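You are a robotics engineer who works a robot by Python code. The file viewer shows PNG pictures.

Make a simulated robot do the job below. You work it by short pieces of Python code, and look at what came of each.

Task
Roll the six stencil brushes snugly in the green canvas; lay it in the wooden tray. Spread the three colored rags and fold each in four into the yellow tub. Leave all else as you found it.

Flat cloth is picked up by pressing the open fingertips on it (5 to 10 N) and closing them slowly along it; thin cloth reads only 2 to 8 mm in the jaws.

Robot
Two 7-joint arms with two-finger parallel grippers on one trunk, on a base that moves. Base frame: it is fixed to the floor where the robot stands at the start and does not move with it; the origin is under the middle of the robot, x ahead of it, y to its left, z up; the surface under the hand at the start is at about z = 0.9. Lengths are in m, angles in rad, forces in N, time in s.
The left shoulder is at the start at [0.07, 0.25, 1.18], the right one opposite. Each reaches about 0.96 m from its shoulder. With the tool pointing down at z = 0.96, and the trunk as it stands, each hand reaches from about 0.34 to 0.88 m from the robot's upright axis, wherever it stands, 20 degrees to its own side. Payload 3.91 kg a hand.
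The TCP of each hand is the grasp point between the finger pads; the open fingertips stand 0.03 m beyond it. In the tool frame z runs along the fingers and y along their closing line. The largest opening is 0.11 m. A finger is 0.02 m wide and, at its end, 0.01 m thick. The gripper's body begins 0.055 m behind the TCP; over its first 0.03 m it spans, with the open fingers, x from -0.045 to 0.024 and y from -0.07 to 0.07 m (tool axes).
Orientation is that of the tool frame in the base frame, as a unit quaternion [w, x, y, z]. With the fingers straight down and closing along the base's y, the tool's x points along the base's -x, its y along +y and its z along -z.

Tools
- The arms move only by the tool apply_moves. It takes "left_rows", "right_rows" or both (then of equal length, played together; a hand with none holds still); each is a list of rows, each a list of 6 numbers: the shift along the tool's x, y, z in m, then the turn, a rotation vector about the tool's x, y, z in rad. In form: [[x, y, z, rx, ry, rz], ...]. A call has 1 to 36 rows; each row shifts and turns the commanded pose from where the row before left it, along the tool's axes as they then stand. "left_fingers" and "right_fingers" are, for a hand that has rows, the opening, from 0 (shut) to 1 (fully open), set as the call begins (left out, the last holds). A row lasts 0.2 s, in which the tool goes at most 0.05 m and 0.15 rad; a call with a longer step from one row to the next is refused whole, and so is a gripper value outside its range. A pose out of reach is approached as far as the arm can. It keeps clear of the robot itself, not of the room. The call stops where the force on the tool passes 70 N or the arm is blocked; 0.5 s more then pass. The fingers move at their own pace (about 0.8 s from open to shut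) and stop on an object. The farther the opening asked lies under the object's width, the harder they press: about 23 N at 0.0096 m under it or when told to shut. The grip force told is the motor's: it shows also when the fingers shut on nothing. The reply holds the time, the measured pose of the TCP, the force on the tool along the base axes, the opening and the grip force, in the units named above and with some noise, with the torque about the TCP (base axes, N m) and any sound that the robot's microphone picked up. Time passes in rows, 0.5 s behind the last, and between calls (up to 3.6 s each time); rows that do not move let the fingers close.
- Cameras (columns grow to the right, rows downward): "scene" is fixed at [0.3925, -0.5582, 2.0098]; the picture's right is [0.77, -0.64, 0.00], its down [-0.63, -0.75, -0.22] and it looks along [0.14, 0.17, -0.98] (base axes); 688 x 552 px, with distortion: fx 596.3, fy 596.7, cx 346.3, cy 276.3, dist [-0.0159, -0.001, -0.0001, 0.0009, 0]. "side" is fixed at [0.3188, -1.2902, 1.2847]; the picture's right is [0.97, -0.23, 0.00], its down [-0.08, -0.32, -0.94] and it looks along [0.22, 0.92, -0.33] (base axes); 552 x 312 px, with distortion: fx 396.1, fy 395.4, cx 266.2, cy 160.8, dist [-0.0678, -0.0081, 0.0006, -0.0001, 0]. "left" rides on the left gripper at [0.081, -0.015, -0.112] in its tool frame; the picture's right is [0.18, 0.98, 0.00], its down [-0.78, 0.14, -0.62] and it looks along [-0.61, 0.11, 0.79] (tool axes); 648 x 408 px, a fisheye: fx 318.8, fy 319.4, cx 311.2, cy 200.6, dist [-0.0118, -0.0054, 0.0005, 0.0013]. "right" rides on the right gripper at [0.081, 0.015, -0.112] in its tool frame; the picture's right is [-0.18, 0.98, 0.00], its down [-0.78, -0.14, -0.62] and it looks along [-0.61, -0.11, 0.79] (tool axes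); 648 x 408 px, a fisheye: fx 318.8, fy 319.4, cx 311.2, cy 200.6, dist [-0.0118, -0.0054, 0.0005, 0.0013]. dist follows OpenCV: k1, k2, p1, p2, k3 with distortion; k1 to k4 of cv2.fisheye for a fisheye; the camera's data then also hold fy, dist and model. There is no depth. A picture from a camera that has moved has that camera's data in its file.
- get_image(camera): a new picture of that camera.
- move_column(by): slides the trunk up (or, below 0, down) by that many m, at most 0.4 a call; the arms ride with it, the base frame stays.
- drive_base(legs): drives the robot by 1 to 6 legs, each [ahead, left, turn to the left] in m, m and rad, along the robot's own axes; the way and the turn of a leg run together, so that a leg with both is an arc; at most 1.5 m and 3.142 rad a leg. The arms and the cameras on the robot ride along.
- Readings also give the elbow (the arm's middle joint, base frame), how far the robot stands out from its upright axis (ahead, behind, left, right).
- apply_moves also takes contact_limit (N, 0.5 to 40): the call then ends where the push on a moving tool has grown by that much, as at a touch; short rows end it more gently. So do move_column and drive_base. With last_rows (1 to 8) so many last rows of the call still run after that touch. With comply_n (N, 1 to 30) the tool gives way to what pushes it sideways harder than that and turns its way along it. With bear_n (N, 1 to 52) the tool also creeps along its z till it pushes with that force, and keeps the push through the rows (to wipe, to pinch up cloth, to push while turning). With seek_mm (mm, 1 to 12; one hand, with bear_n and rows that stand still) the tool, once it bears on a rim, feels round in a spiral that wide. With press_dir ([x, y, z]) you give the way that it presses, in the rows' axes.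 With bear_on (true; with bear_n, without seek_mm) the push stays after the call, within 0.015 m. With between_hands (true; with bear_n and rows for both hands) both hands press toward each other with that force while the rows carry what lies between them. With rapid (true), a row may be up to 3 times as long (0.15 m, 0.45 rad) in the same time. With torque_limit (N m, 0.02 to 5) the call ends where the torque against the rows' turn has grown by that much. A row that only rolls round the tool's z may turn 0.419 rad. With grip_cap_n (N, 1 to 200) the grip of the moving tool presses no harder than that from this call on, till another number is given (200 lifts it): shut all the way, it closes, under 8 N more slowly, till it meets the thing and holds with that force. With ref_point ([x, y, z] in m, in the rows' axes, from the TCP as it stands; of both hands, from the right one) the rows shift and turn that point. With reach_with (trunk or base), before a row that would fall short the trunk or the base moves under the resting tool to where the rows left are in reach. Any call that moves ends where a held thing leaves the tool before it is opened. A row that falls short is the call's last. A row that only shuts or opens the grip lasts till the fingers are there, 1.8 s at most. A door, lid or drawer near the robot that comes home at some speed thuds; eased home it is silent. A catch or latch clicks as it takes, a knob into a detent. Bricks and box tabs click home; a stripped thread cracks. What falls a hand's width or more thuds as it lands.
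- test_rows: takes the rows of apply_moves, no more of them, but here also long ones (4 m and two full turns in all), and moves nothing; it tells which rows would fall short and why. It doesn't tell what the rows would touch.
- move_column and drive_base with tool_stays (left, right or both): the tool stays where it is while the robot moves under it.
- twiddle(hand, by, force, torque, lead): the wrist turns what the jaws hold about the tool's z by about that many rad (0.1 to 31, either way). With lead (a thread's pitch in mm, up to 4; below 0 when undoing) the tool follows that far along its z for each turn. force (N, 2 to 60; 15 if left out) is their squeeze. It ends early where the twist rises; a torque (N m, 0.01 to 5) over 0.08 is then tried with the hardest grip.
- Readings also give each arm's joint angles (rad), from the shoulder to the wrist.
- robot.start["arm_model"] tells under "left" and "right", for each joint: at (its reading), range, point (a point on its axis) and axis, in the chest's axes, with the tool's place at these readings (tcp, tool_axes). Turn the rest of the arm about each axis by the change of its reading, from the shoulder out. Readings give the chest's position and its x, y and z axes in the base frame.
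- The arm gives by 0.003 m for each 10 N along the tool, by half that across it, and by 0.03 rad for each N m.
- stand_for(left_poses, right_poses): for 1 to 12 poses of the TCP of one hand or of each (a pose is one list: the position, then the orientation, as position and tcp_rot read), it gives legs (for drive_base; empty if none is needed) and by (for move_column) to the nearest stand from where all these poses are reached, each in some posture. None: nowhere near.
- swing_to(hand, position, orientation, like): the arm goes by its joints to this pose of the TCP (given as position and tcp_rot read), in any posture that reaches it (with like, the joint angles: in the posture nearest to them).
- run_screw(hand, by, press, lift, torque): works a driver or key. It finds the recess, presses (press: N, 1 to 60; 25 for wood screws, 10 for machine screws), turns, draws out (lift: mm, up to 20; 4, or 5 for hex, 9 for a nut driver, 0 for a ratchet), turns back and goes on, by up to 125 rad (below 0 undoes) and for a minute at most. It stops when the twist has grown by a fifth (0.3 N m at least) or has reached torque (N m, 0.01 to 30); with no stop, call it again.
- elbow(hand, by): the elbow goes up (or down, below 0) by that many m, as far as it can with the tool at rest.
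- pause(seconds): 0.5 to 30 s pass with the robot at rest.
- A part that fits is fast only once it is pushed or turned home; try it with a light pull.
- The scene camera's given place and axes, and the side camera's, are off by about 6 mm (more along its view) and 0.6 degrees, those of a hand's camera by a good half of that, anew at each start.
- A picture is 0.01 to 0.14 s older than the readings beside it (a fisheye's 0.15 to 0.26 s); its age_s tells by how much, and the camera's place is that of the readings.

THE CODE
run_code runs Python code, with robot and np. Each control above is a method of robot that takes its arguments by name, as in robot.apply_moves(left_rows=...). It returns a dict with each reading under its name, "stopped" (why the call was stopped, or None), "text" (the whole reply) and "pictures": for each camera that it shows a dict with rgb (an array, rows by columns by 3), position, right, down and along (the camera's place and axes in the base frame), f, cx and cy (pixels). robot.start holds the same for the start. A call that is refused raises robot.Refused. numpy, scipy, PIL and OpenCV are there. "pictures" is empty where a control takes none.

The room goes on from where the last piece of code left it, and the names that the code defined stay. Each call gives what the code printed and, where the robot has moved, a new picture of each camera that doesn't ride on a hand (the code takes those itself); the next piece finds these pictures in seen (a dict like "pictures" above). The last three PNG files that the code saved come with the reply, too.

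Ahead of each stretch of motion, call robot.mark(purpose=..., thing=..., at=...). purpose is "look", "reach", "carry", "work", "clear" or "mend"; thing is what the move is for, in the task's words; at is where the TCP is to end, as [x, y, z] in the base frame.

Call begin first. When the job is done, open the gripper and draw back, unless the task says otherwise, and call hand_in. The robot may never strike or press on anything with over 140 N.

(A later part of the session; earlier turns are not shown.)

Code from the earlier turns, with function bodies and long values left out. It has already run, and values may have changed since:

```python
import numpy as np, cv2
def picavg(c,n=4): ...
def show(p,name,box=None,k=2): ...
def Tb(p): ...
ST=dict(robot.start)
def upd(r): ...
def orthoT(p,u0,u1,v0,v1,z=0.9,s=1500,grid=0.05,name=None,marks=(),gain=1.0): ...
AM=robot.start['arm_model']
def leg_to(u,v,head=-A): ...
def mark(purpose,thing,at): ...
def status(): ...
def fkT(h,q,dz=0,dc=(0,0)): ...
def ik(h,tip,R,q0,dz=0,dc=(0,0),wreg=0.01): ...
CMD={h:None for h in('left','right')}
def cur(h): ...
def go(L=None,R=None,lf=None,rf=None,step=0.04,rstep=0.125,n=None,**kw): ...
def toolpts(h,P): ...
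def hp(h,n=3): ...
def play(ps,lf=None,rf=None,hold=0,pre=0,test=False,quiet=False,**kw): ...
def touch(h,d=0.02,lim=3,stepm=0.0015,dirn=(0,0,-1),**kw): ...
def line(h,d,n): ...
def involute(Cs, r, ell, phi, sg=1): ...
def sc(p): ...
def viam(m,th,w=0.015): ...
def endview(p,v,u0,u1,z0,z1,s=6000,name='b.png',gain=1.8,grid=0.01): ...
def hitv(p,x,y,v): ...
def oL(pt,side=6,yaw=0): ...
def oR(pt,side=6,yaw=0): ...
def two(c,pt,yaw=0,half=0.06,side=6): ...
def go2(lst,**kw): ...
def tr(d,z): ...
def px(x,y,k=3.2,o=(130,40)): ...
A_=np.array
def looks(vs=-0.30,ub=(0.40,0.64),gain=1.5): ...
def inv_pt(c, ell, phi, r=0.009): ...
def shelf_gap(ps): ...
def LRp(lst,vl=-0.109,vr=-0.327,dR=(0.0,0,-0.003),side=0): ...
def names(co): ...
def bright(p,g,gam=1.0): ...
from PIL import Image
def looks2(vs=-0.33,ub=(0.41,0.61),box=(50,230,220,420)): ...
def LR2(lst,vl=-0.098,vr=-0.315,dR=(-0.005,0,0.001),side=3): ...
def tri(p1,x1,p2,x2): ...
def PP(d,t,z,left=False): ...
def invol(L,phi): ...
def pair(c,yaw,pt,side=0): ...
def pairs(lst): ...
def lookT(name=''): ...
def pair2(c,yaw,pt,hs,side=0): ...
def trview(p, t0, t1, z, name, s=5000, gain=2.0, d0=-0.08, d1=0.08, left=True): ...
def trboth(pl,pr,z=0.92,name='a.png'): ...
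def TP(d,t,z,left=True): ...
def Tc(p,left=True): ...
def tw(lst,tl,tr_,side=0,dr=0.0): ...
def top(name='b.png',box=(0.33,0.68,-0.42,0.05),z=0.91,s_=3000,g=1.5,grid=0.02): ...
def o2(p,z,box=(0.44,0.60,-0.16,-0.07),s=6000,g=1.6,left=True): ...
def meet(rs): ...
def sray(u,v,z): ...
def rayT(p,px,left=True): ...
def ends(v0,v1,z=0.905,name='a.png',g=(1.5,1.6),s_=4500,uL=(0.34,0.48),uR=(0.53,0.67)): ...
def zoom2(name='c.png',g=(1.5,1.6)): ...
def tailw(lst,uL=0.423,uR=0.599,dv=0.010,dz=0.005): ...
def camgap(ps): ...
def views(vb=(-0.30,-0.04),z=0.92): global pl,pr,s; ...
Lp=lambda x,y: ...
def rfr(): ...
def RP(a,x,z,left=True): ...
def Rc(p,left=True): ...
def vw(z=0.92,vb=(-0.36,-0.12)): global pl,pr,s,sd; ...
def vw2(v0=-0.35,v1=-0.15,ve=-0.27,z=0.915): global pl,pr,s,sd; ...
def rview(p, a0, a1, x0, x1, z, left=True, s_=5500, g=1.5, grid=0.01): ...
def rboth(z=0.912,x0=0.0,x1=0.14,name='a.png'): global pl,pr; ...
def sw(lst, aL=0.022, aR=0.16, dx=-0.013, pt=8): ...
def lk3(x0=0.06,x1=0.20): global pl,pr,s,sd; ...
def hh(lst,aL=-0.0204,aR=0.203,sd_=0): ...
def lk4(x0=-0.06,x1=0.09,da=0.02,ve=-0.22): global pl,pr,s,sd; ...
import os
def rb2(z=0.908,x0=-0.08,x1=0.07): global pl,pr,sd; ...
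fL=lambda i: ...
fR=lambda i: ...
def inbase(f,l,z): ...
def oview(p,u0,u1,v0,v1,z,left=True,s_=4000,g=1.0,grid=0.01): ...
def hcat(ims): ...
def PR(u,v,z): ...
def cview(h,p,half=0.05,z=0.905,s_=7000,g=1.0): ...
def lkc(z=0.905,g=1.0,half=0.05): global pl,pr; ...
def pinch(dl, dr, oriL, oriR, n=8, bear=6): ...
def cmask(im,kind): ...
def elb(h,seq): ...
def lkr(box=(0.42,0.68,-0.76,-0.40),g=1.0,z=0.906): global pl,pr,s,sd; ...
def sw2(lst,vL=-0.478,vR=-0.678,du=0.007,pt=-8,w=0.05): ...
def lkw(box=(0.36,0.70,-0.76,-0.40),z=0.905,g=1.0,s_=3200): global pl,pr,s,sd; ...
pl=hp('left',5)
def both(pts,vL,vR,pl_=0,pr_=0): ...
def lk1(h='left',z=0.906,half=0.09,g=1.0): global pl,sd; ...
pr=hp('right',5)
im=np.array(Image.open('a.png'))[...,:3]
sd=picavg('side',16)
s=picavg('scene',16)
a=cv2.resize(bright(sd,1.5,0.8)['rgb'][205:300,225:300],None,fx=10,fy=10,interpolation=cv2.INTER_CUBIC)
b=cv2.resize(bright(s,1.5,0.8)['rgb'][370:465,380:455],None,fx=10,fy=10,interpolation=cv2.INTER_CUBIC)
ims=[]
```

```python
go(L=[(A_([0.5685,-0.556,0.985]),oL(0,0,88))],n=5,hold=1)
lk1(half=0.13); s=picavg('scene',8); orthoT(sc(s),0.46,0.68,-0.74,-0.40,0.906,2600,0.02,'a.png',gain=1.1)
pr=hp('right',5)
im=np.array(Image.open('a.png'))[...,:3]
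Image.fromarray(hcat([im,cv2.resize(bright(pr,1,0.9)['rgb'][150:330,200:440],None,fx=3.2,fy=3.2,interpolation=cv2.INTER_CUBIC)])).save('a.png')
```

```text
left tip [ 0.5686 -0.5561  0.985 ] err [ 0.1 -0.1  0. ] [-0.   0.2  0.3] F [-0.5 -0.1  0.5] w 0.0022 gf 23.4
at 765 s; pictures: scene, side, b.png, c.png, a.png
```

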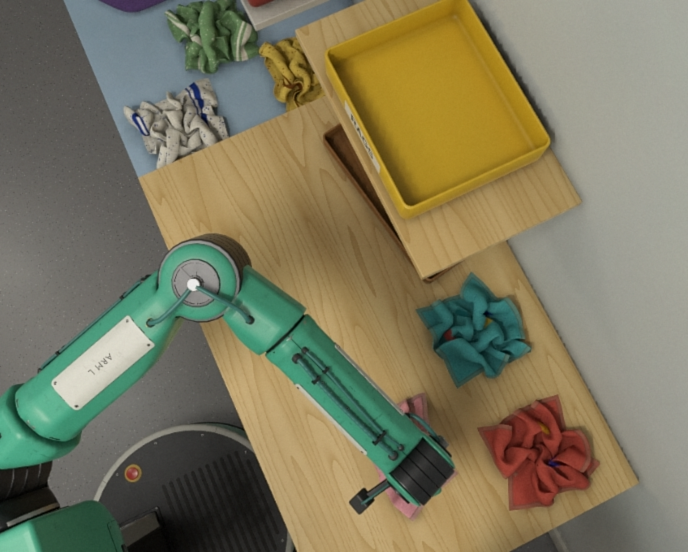

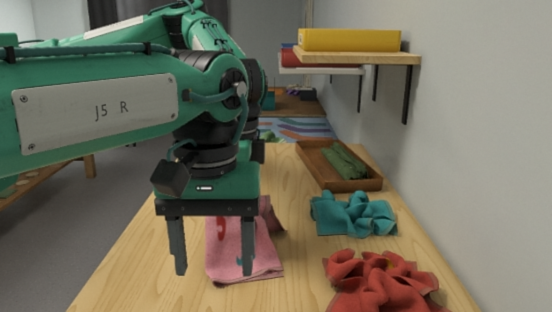

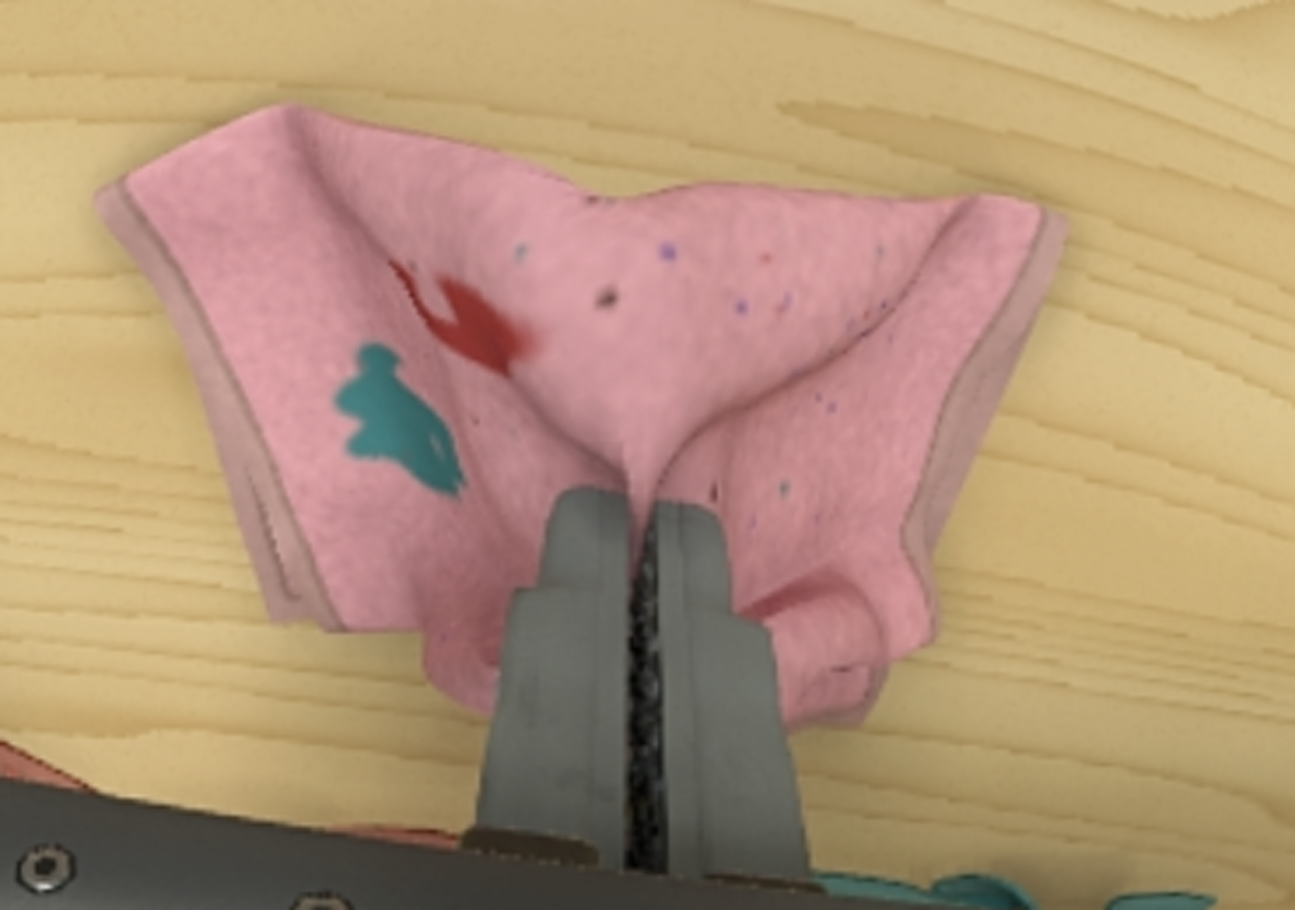

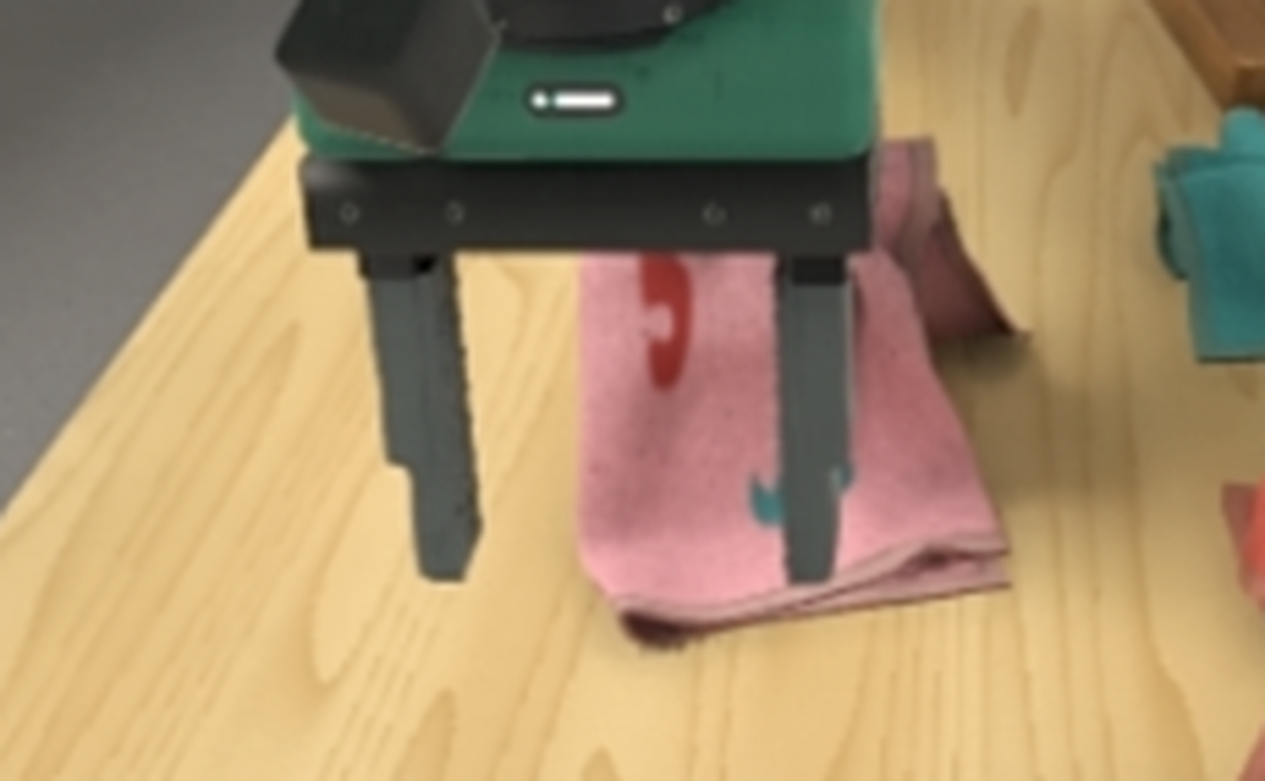

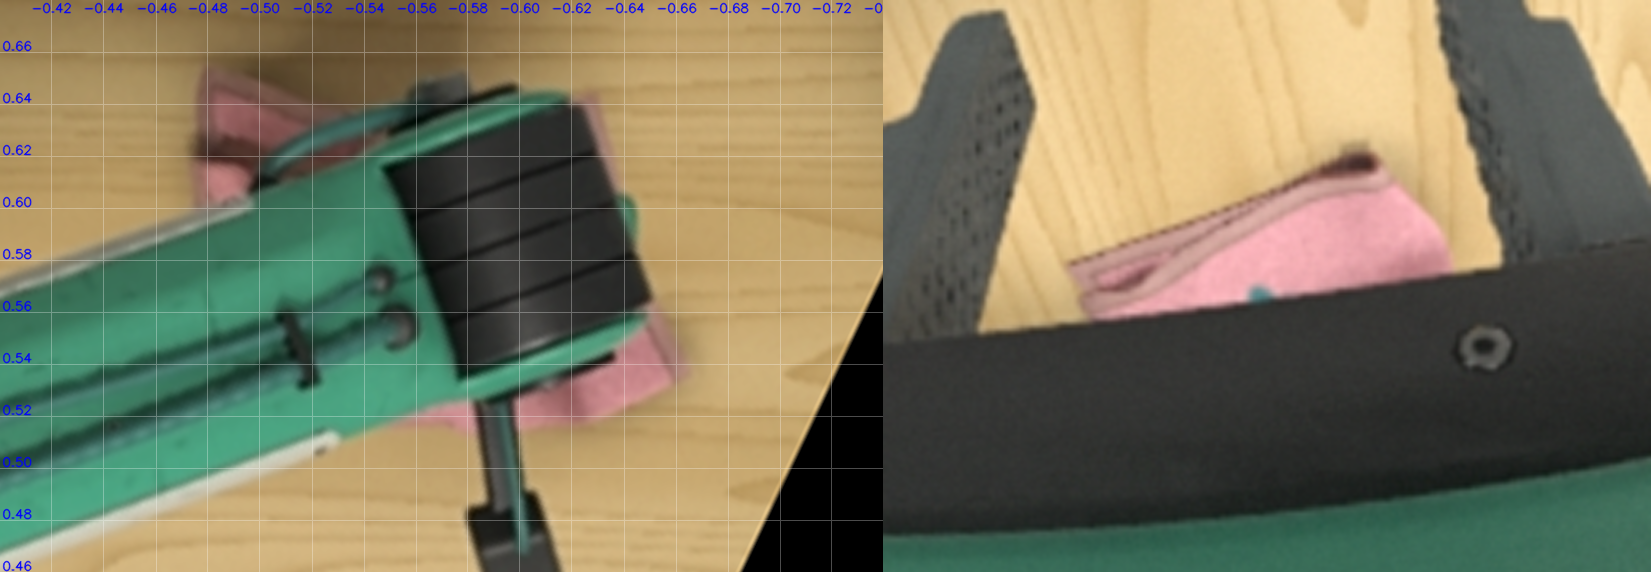

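```python
def tubpath(zf=1.229,ut=0.79,vend=-0.085):
    return [('over',[ut-0.01,-0.33,1.39],oL(0,0,90)),('low',[ut,-0.29,1.365],oL(0,0,90)),('rim',[ut,-0.22,1.335],oL(5,0,90)),('in',[ut,-0.15,1.29],oL(18,0,90)),('end',[ut,vend,zf+0.014],oL(30,0,90)),('out',[ut,vend+0.03,1.31],oL(25,0,90))]
for dz,dc in ((0.24,(0,0)),(0.31,(0,0)),(0.28,(0.036,0)),(0.28,(0.036,0.12))):
    print(dz,dc); q=np.array(ST['left_joint angles'])
    for n,p,R in tubpath():
        q,e,er=ik('left',A_(p),R,q,dz,dc); J=fkT('left',q,dz,dc)[2]
        print(f'  {n:5s}',q.round(2),round(e,3),round(er,3),'elb',J[3].round(2),'wr',J[5].round(2))
print(np.array(AM['left']['range']).round(2).tolist())
```

```text
0.24 (0, 0)
  over  [ 1.89  0.21 -1.87  0.51  1.92 -1.74  0.29] 0.0 0.0 elb [ 0.43 -0.25  1.54] wr [ 0.78 -0.33  1.61]
  low   [ 1.85  0.24 -1.88  0.45  1.9  -1.71  0.2 ] 0.0 0.0 elb [ 0.43 -0.23  1.53] wr [ 0.79 -0.29  1.59]
  rim   [ 1.81  0.35 -1.86  0.43  1.93 -1.68  0.09] 0.0 0.0 elb [ 0.42 -0.19  1.51] wr [ 0.79 -0.2   1.55]
  in    [ 1.69  0.35 -1.76  0.1   2.04 -1.71 -0.2 ] 0.004 0.02 elb [ 0.43 -0.19  1.46] wr [ 0.78 -0.08  1.5 ]
  end   [ 1.6   0.48 -1.71  0.1   2.19 -1.66 -0.32] 0.019 0.105 elb [ 0.41 -0.14  1.43] wr [0.75 0.01 1.44]
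  out   [ 1.7   0.49 -1.68  0.1   2.04 -1.7  -0.31] 0.024 0.13 elb [ 0.41 -0.14  1.47] wr [0.74 0.02 1.51]
0.31 (0, 0)
  over  [ 1.83  0.28 -1.88  0.66  1.91 -1.62  0.36] 0.0 0.0 elb [ 0.43 -0.22  1.59] wr [ 0.78 -0.33  1.61]
  low   [ 1.79  0.31 -1.89  0.6   1.9  -1.6   0.27] 0.0 0.0 elb [ 0.43 -0.21  1.57] wr [ 0.79 -0.29  1.59]
  rim   [ 1.73  0.41 -1.87  0.55  1.93 -1.56  0.13] 0.0 0.0 elb [ 0.42 -0.17  1.55] wr [ 0.79 -0.2   1.55]
  in    [ 1.59  0.35 -1.75  0.11  2.05 -1.63 -0.23] 0.002 0.011 elb [ 0.43 -0.19  1.5 ] wr [ 0.79 -0.08  1.5 ]
  end   [ 1.5   0.48 -1.7   0.1   2.21 -1.57 -0.36] 0.02 0.11 elb [ 0.41 -0.14  1.46] wr [0.75 0.01 1.44]
  out   [ 1.61  0.5  -1.69  0.1   2.08 -1.63 -0.34] 0.022 0.119 elb [ 0.41 -0.14  1.5 ] wr [0.75 0.02 1.51]
0.28 (0.036, 0)
  over  [ 1.91  0.39 -1.88  0.9   1.92 -1.63  0.48] 0.0 0.0 elb [ 0.44 -0.18  1.58] wr [ 0.78 -0.33  1.61]
  low   [ 1.87  0.43 -1.89  0.86  1.9  -1.6   0.4 ] 0.0 0.0 elb [ 0.44 -0.16  1.57] wr [ 0.79 -0.29  1.59]
  rim   [ 1.82  0.55 -1.88  0.84  1.93 -1.56  0.27] 0.0 0.0 elb [ 0.43 -0.12  1.54] wr [ 0.79 -0.2   1.55]
  in    [ 1.69  0.63 -1.78  0.66  2.05 -1.55  0.02] 0.0 0.0 elb [ 0.42 -0.09  1.5 ] wr [ 0.79 -0.08  1.5 ]
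  end   [ 1.54  0.5  -1.68  0.1   2.18 -1.7  -0.36] 0.004 0.024 elb [ 0.45 -0.14  1.45] wr [0.78 0.02 1.43]
  out   [ 1.65  0.51 -1.73  0.1   2.11 -1.75 -0.35] 0.008 0.04 elb [ 0.44 -0.13  1.49] wr [0.78 0.03 1.51]
0.28 (0.036, 0.12)
  over  [ 1.89  0.18 -1.85  0.8   1.94 -1.63  0.6 ] 0.0 0.0 elb [ 0.46 -0.14  1.58] wr [ 0.78 -0.33  1.61]
  low   [ 1.85  0.24 -1.87  0.81  1.92 -1.6   0.54] 0.0 0.0 elb [ 0.46 -0.11  1.57] wr [ 0.79 -0.29  1.59]
  rim   [ 1.82  0.4  -1.85  0.9   1.94 -1.53  0.47] 0.0 0.0 elb [ 0.45 -0.05  1.55] wr [ 0.79 -0.2   1.55]
  in    [ 1.71  0.57 -1.77  0.88  2.04 -1.46  0.28] 0.0 0.0 elb [0.43 0.01 1.5 ] wr [ 0.79 -0.08  1.5 ]
  end   [ 1.57  0.63 -1.67  0.7   2.17 -1.47  0.02] 0.0 0.0 elb [0.42 0.03 1.46] wr [0.79 0.03 1.43]
  out   [ 1.68  0.63 -1.71  0.65  2.12 -1.58  0.04] 0.0 0.0 elb [0.42 0.03 1.5 ] wr [0.79 0.04 1.51]
[[-1.15, 2.97], [-0.4, 2.57], [-2.57, 2.57], [0.03, 2.51], [-2.86, 2.86], [-2.01, 2.01], [-3.0, 3.0]]
at 765 s; pictures: none, as the robot has not moved
```

```python
mark('carry','pink rag',[0.79,-0.085,1.27])
r=upd(robot.move_column(by=0.28)); print(r['stopped']); CMD['left']=CMD['right']=None
status()
def lkh(box=(120,0,400,230),h='left'):
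    global pl,sd
    pl=hp(h,4); sd=picavg('side',6)
    Image.fromarray(cv2.resize(bright(pl,1,0.9)['rgb'][0:280,130:500],None,fx=3,fy=3,interpolation=cv2.INTER_CUBIC)).save('b.png')
    show(bright(sd,1.2,0.9),'c.png',box,4)
lkh()
```

```text
None
left tip [ 0.5692 -0.5562  1.2639] z [-0.    0.01 -1.  ] y [0.03 1.   0.01] F [-0.5 -0.1  0.2] w 0.0022 gf 23.3 elb [ 0.42 -0.22  1.57] q [ 1.87  0.27 -1.92  1.57  1.87 -1.32  1.2 ]
right tip [ 0.5582 -0.7752  1.2859] z [ 0.01 -0.   -1.  ] y [-1.    0.   -0.01] F [-0.4  0.3  0.6] w 0.0675 gf 0.0 elb [ 0.34 -1.08  1.52] q [ 1.75  0.77 -1.69  1.8   1.69 -1.54 -0.56]
base [-0.025 -0.553] -0.5 chest z 1.4641 t 769.5 stopped None
at 770 s; pictures: scene, side, b.png, c.png
```

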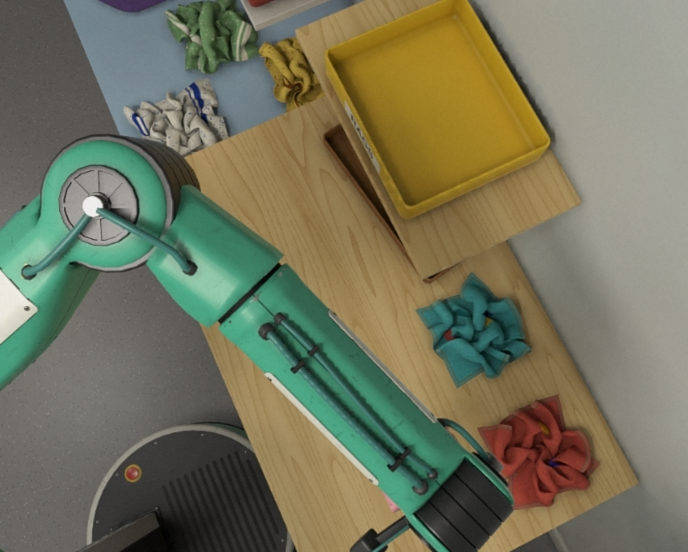

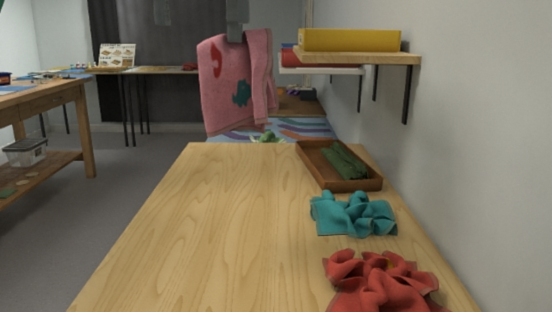

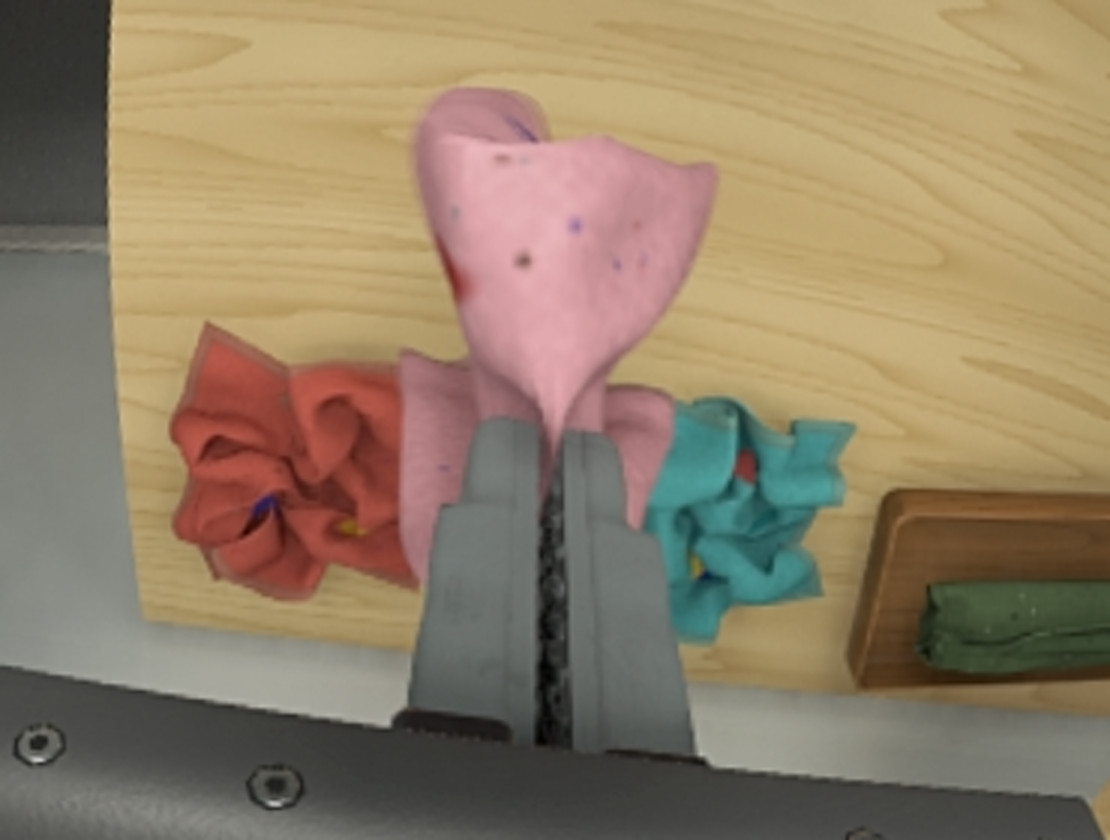

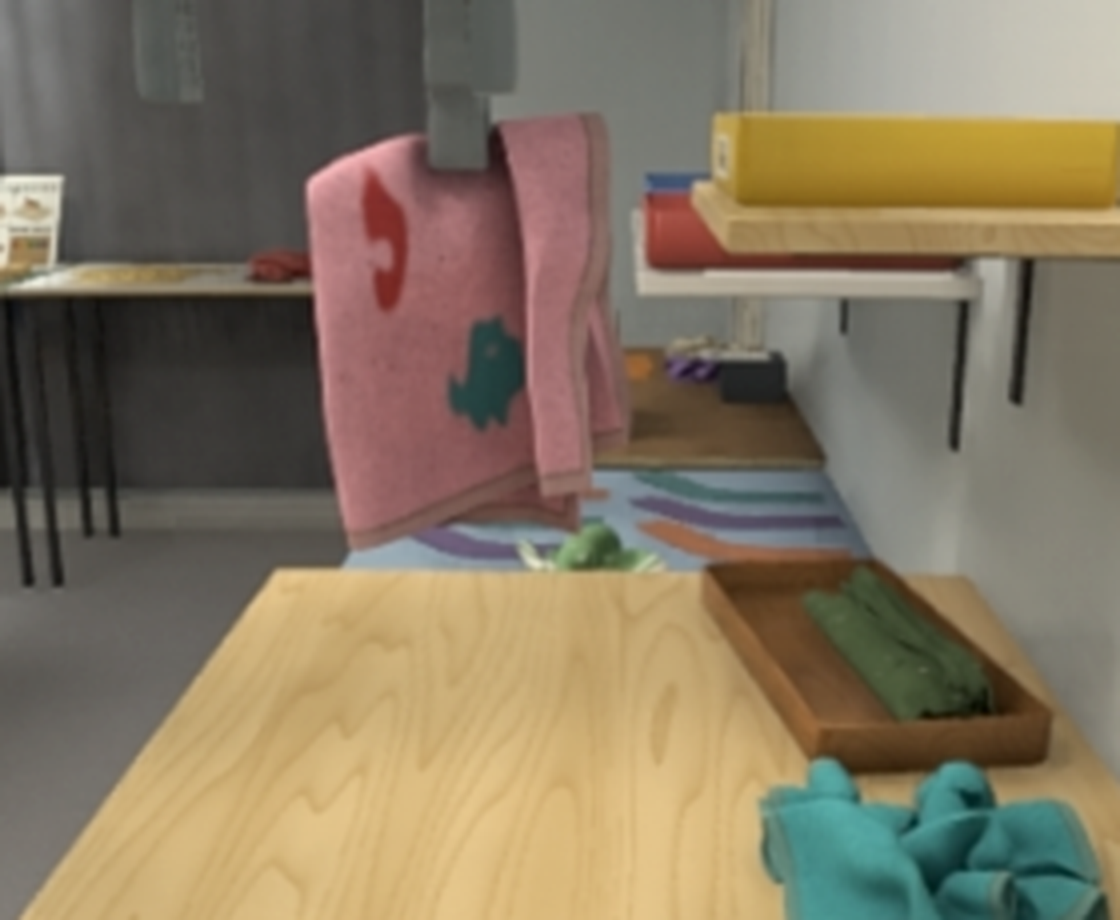

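```python
r=upd(robot.drive_base(legs=[leg_to(0.010,-0.453)])); print(r['stopped']); CMD['left']=CMD['right']=None
status()
Lw=[(A_([0.65,-0.44,1.385]),oL(0,0,90)),(A_([0.765,-0.37,1.40]),oL(0,0,90)),(A_([0.79,-0.305,1.375]),oL(0,0,90))]
q=np.array(ST['left_joint angles'])
for n,p,R in [('w',)+w for w in Lw]+tubpath()[2:]:
    q,e,er=ik('left',A_(p),R,q); J=fkT('left',q)[2]
    print(f'  {n:5s}',q.round(2),round(e,3),round(er,3),'elb',J[3].round(2),'wr',J[5].round(2))
go(L=Lw,step=0.025,hold=2)
lkh((250,0,480,150))
```

```text
None
left tip [ 0.6065 -0.4509  1.2645] z [-0.  0. -1.] y [0.02 1.   0.  ] F [-0.7 -0.2  0. ] w 0.0022 gf 23.0 elb [ 0.46 -0.12  1.57] q [ 1.87  0.27 -1.92  1.57  1.87 -1.32  1.2 ]
right tip [ 0.597  -0.6693  1.2865] z [ 0. -0. -1.] y [-1.   -0.01 -0.  ] F [-0.5  0.5  0.7] w 0.0675 gf 0.0 elb [ 0.38 -0.98  1.52] q [ 1.75  0.77 -1.69  1.8   1.69 -1.54 -0.56]
base [ 0.009 -0.462] 0.2 chest z 1.464 t 773.1 stopped None
  w     [ 1.98  0.24 -1.83  1.35  1.99 -1.52  1.05] 0.0 0.0 elb [ 0.45 -0.13  1.61] wr [ 0.65 -0.44  1.61]
  w     [ 1.91  0.17 -1.85  0.87  1.96 -1.63  0.66] 0.0 0.0 elb [ 0.46 -0.16  1.59] wr [ 0.77 -0.37  1.62]
  w     [ 1.87  0.24 -1.87  0.81  1.93 -1.61  0.54] 0.0 0.0 elb [ 0.46 -0.13  1.57] wr [ 0.79 -0.3   1.6 ]
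  rim   [ 1.82  0.43 -1.86  0.91  1.94 -1.53  0.45] 0.0 0.0 elb [ 0.45 -0.06  1.55] wr [ 0.79 -0.2   1.55]
  in    [ 1.71  0.58 -1.78  0.87  2.05 -1.46  0.25] 0.0 0.0 elb [ 0.43 -0.    1.51] wr [ 0.79 -0.08  1.5 ]
  end   [ 1.57  0.63 -1.68  0.66  2.18 -1.49 -0.01] 0.0 0.0 elb [0.42 0.01 1.46] wr [0.79 0.03 1.43]
  out   [ 1.68  0.62 -1.72  0.61  2.12 -1.6  -0.  ] 0.0 0.0 elb [0.42 0.01 1.5 ] wr [0.79 0.04 1.51]
left tip [ 0.7878 -0.3075  1.3749] err [-2.2 -2.5 -0.1] [0.  0.  0.1] F [-0.  -0.2  0.2] w 0.0022 gf 23.1
at 778 s; pictures: scene, side, b.png, c.png
```

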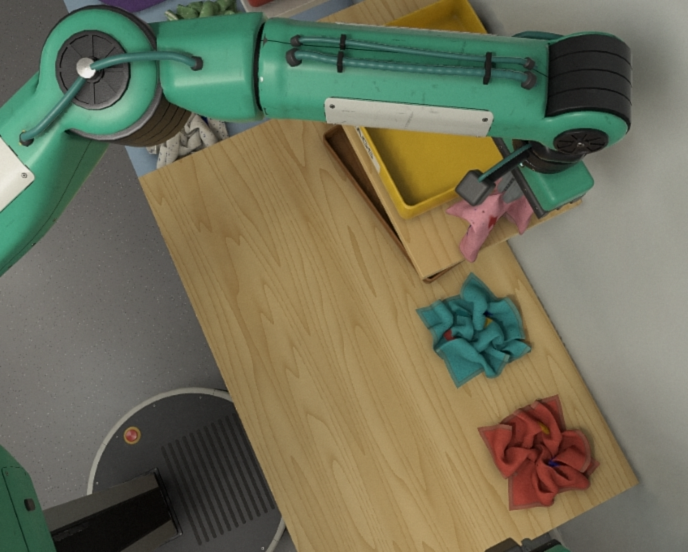

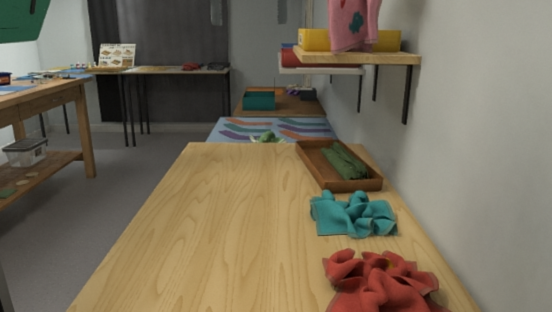

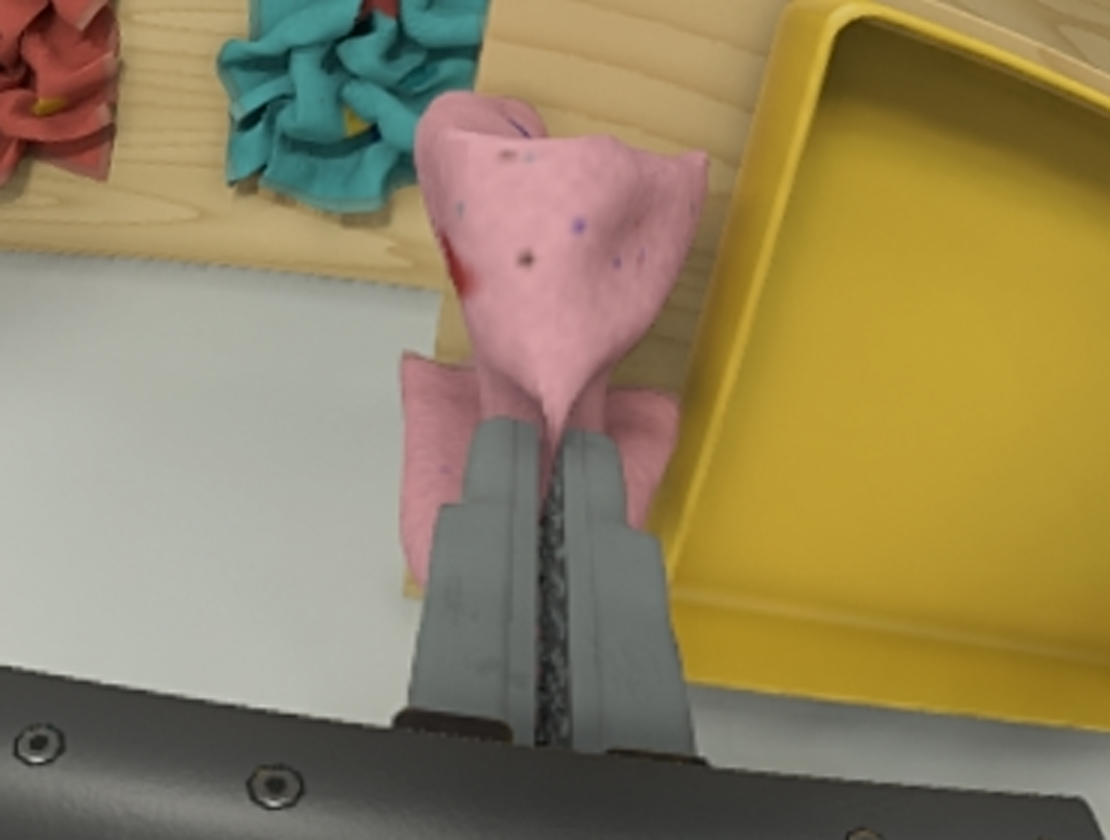

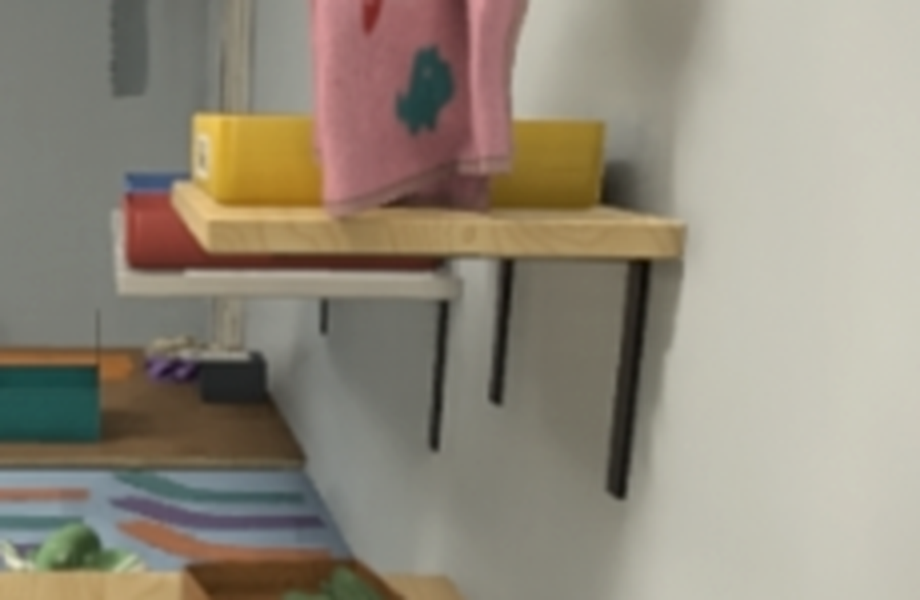

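```python
pl=hp('left',5)
Image.fromarray(oview(pl,0.66,0.94,-0.36,0.05,1.274,True,2600,1.0,0.02)).save('a.png')
def bodypts(p,R,w=0.0):
    pts=[]
    for x in(-0.045,0.024):
        for y in(-0.07,0.07):
            pts.append(p+R@A_([x,y,-0.085]))
    return np.array(pts)
for n,p,R in tubpath(): print(n,bodypts(A_(p),R).round(3).tolist())
```

```text
over [[0.825, -0.4, 1.475], [0.825, -0.26, 1.475], [0.756, -0.4, 1.475], [0.756, -0.26, 1.475]]
low [[0.835, -0.36, 1.45], [0.835, -0.22, 1.45], [0.766, -0.36, 1.45], [0.766, -0.22, 1.45]]
rim [[0.835, -0.282, 1.426], [0.835, -0.143, 1.414], [0.766, -0.282, 1.426], [0.766, -0.143, 1.414]]
in [[0.835, -0.19, 1.392], [0.835, -0.057, 1.349], [0.766, -0.19, 1.392], [0.766, -0.057, 1.349]]
end [[0.835, -0.103, 1.352], [0.835, 0.018, 1.282], [0.766, -0.103, 1.352], [0.766, 0.018, 1.282]]
out [[0.835, -0.083, 1.417], [0.835, 0.044, 1.357], [0.766, -0.083, 1.417], [0.766, 0.044, 1.357]]
at 778 s; pictures: a.png
```

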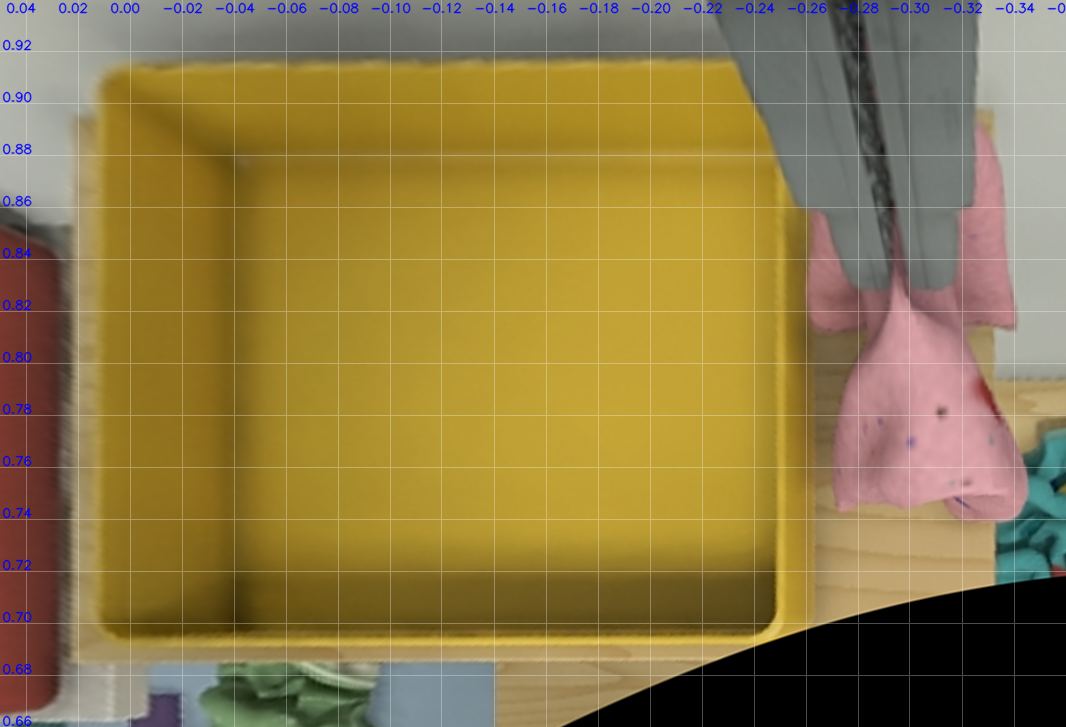

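```python
mark('carry','pink rag',[0.795,-0.08,1.272])
Lw=[(A_([0.795,-0.25,1.358]),oL(2,0,90)),(A_([0.797,-0.19,1.322]),oL(11,0,90)),(A_([0.797,-0.125,1.285]),oL(22,0,90)),(A_([0.797,-0.092,1.262]),oL(27,0,90))]
go(L=Lw,step=0.014,hold=1)
def lkt(z=1.235):
    global pl,s
    pl=hp('left',5); s=picavg('scene',8)
    Image.fromarray(cv2.resize(bright(pl,1,0.9)['rgb'][0:300,100:520],None,fx=3,fy=3,interpolation=cv2.INTER_CUBIC)).save('b.png')
    a=oview(pl,0.68,0.93,-0.27,0.02,z,True,2600,1.0,0.02)
    orthoT(sc(s),0.68,0.93,-0.27,0.02,z,2600,0.02,'tmp.png',gain=1.1); b=np.array(Image.open('tmp.png'))[...,:3]; os.remove('tmp.png')
    Image.fromarray(hcat([a,b])).save('a.png')
lkt()
```

```text
left tip [ 0.7981 -0.0914  1.2621] err [1.1 0.6 0.1] [0.2 0.2 0. ] F [-0.2 -0.1  0.5] w 0.0022 gf 22.8
at 782 s; pictures: scene, side, b.png, a.png
```

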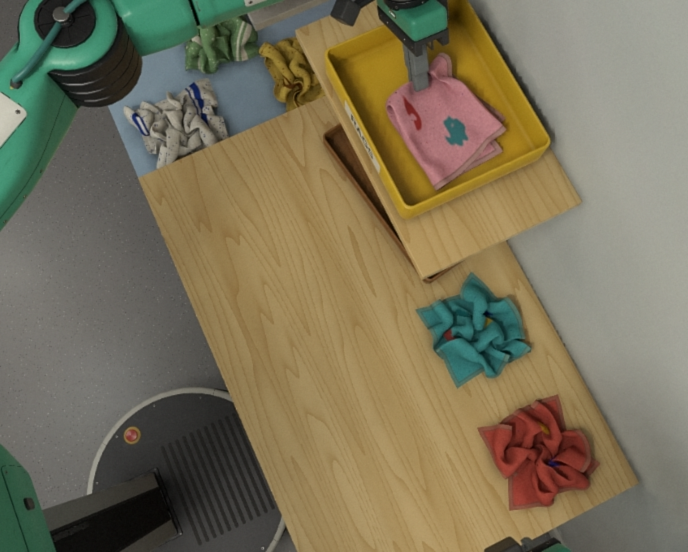

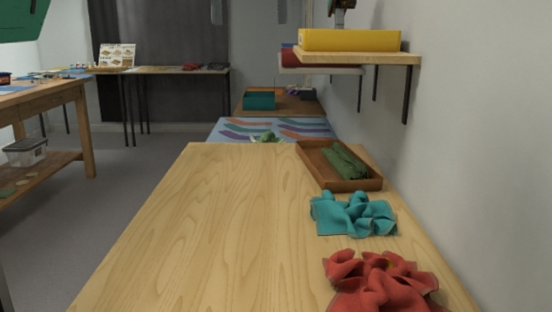

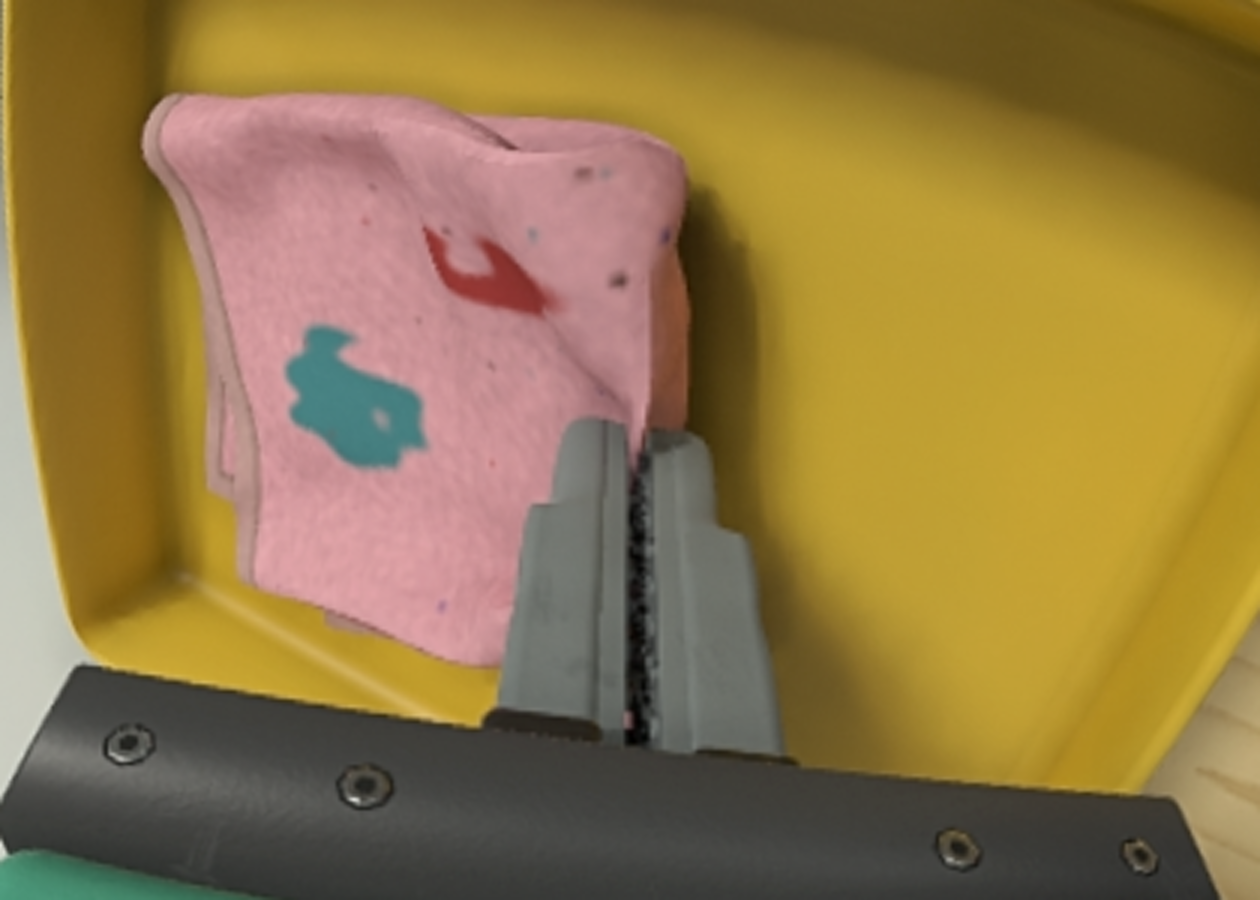

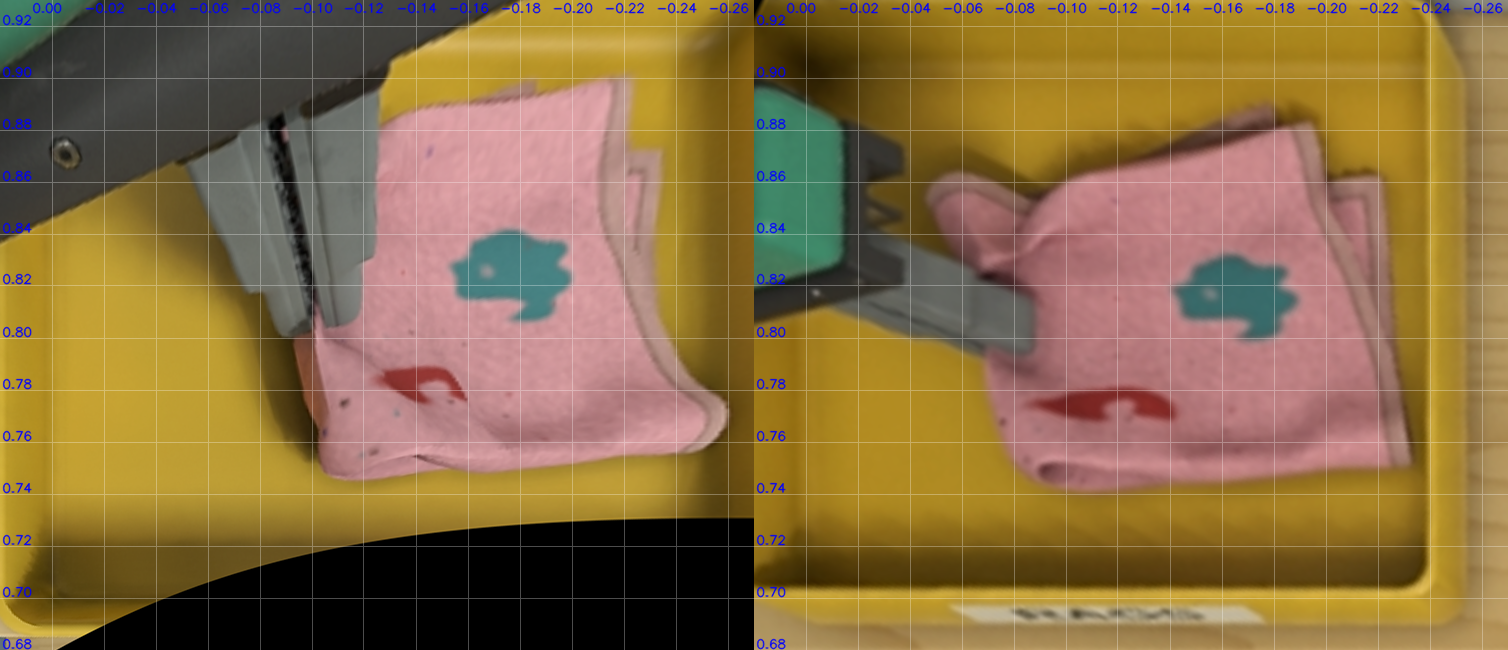

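```python
go(L=[(A_([0.795,-0.083,1.247]),oL(27,0,90))],n=3)
mark('clear','pink rag',[0.78,-0.04,1.36])
p,R=cur('left')
go(L=[(p-R[:,2]*0.03+A_([0,0.004,0]),R),(A_([0.785,-0.045,1.325]),oL(20,0,90))],lf=0.03,pre=2,step=0.02)
lkt()
```

```text
left tip [ 0.7937 -0.0826  1.2488] err [-1.3  0.4  1.8] [-0.  -0.3  0. ] F [-0.5 -0.   2.3] w 0.0022 gf 22.9
left tip [ 0.7858 -0.0449  1.324 ] err [ 0.8  0.1 -1. ] [-0.2 -0.  -0.1] F [-0.3 -0.2  0.5] w 0.0302 gf 0.0
at 786 s; pictures: scene, side, b.png, a.png
```

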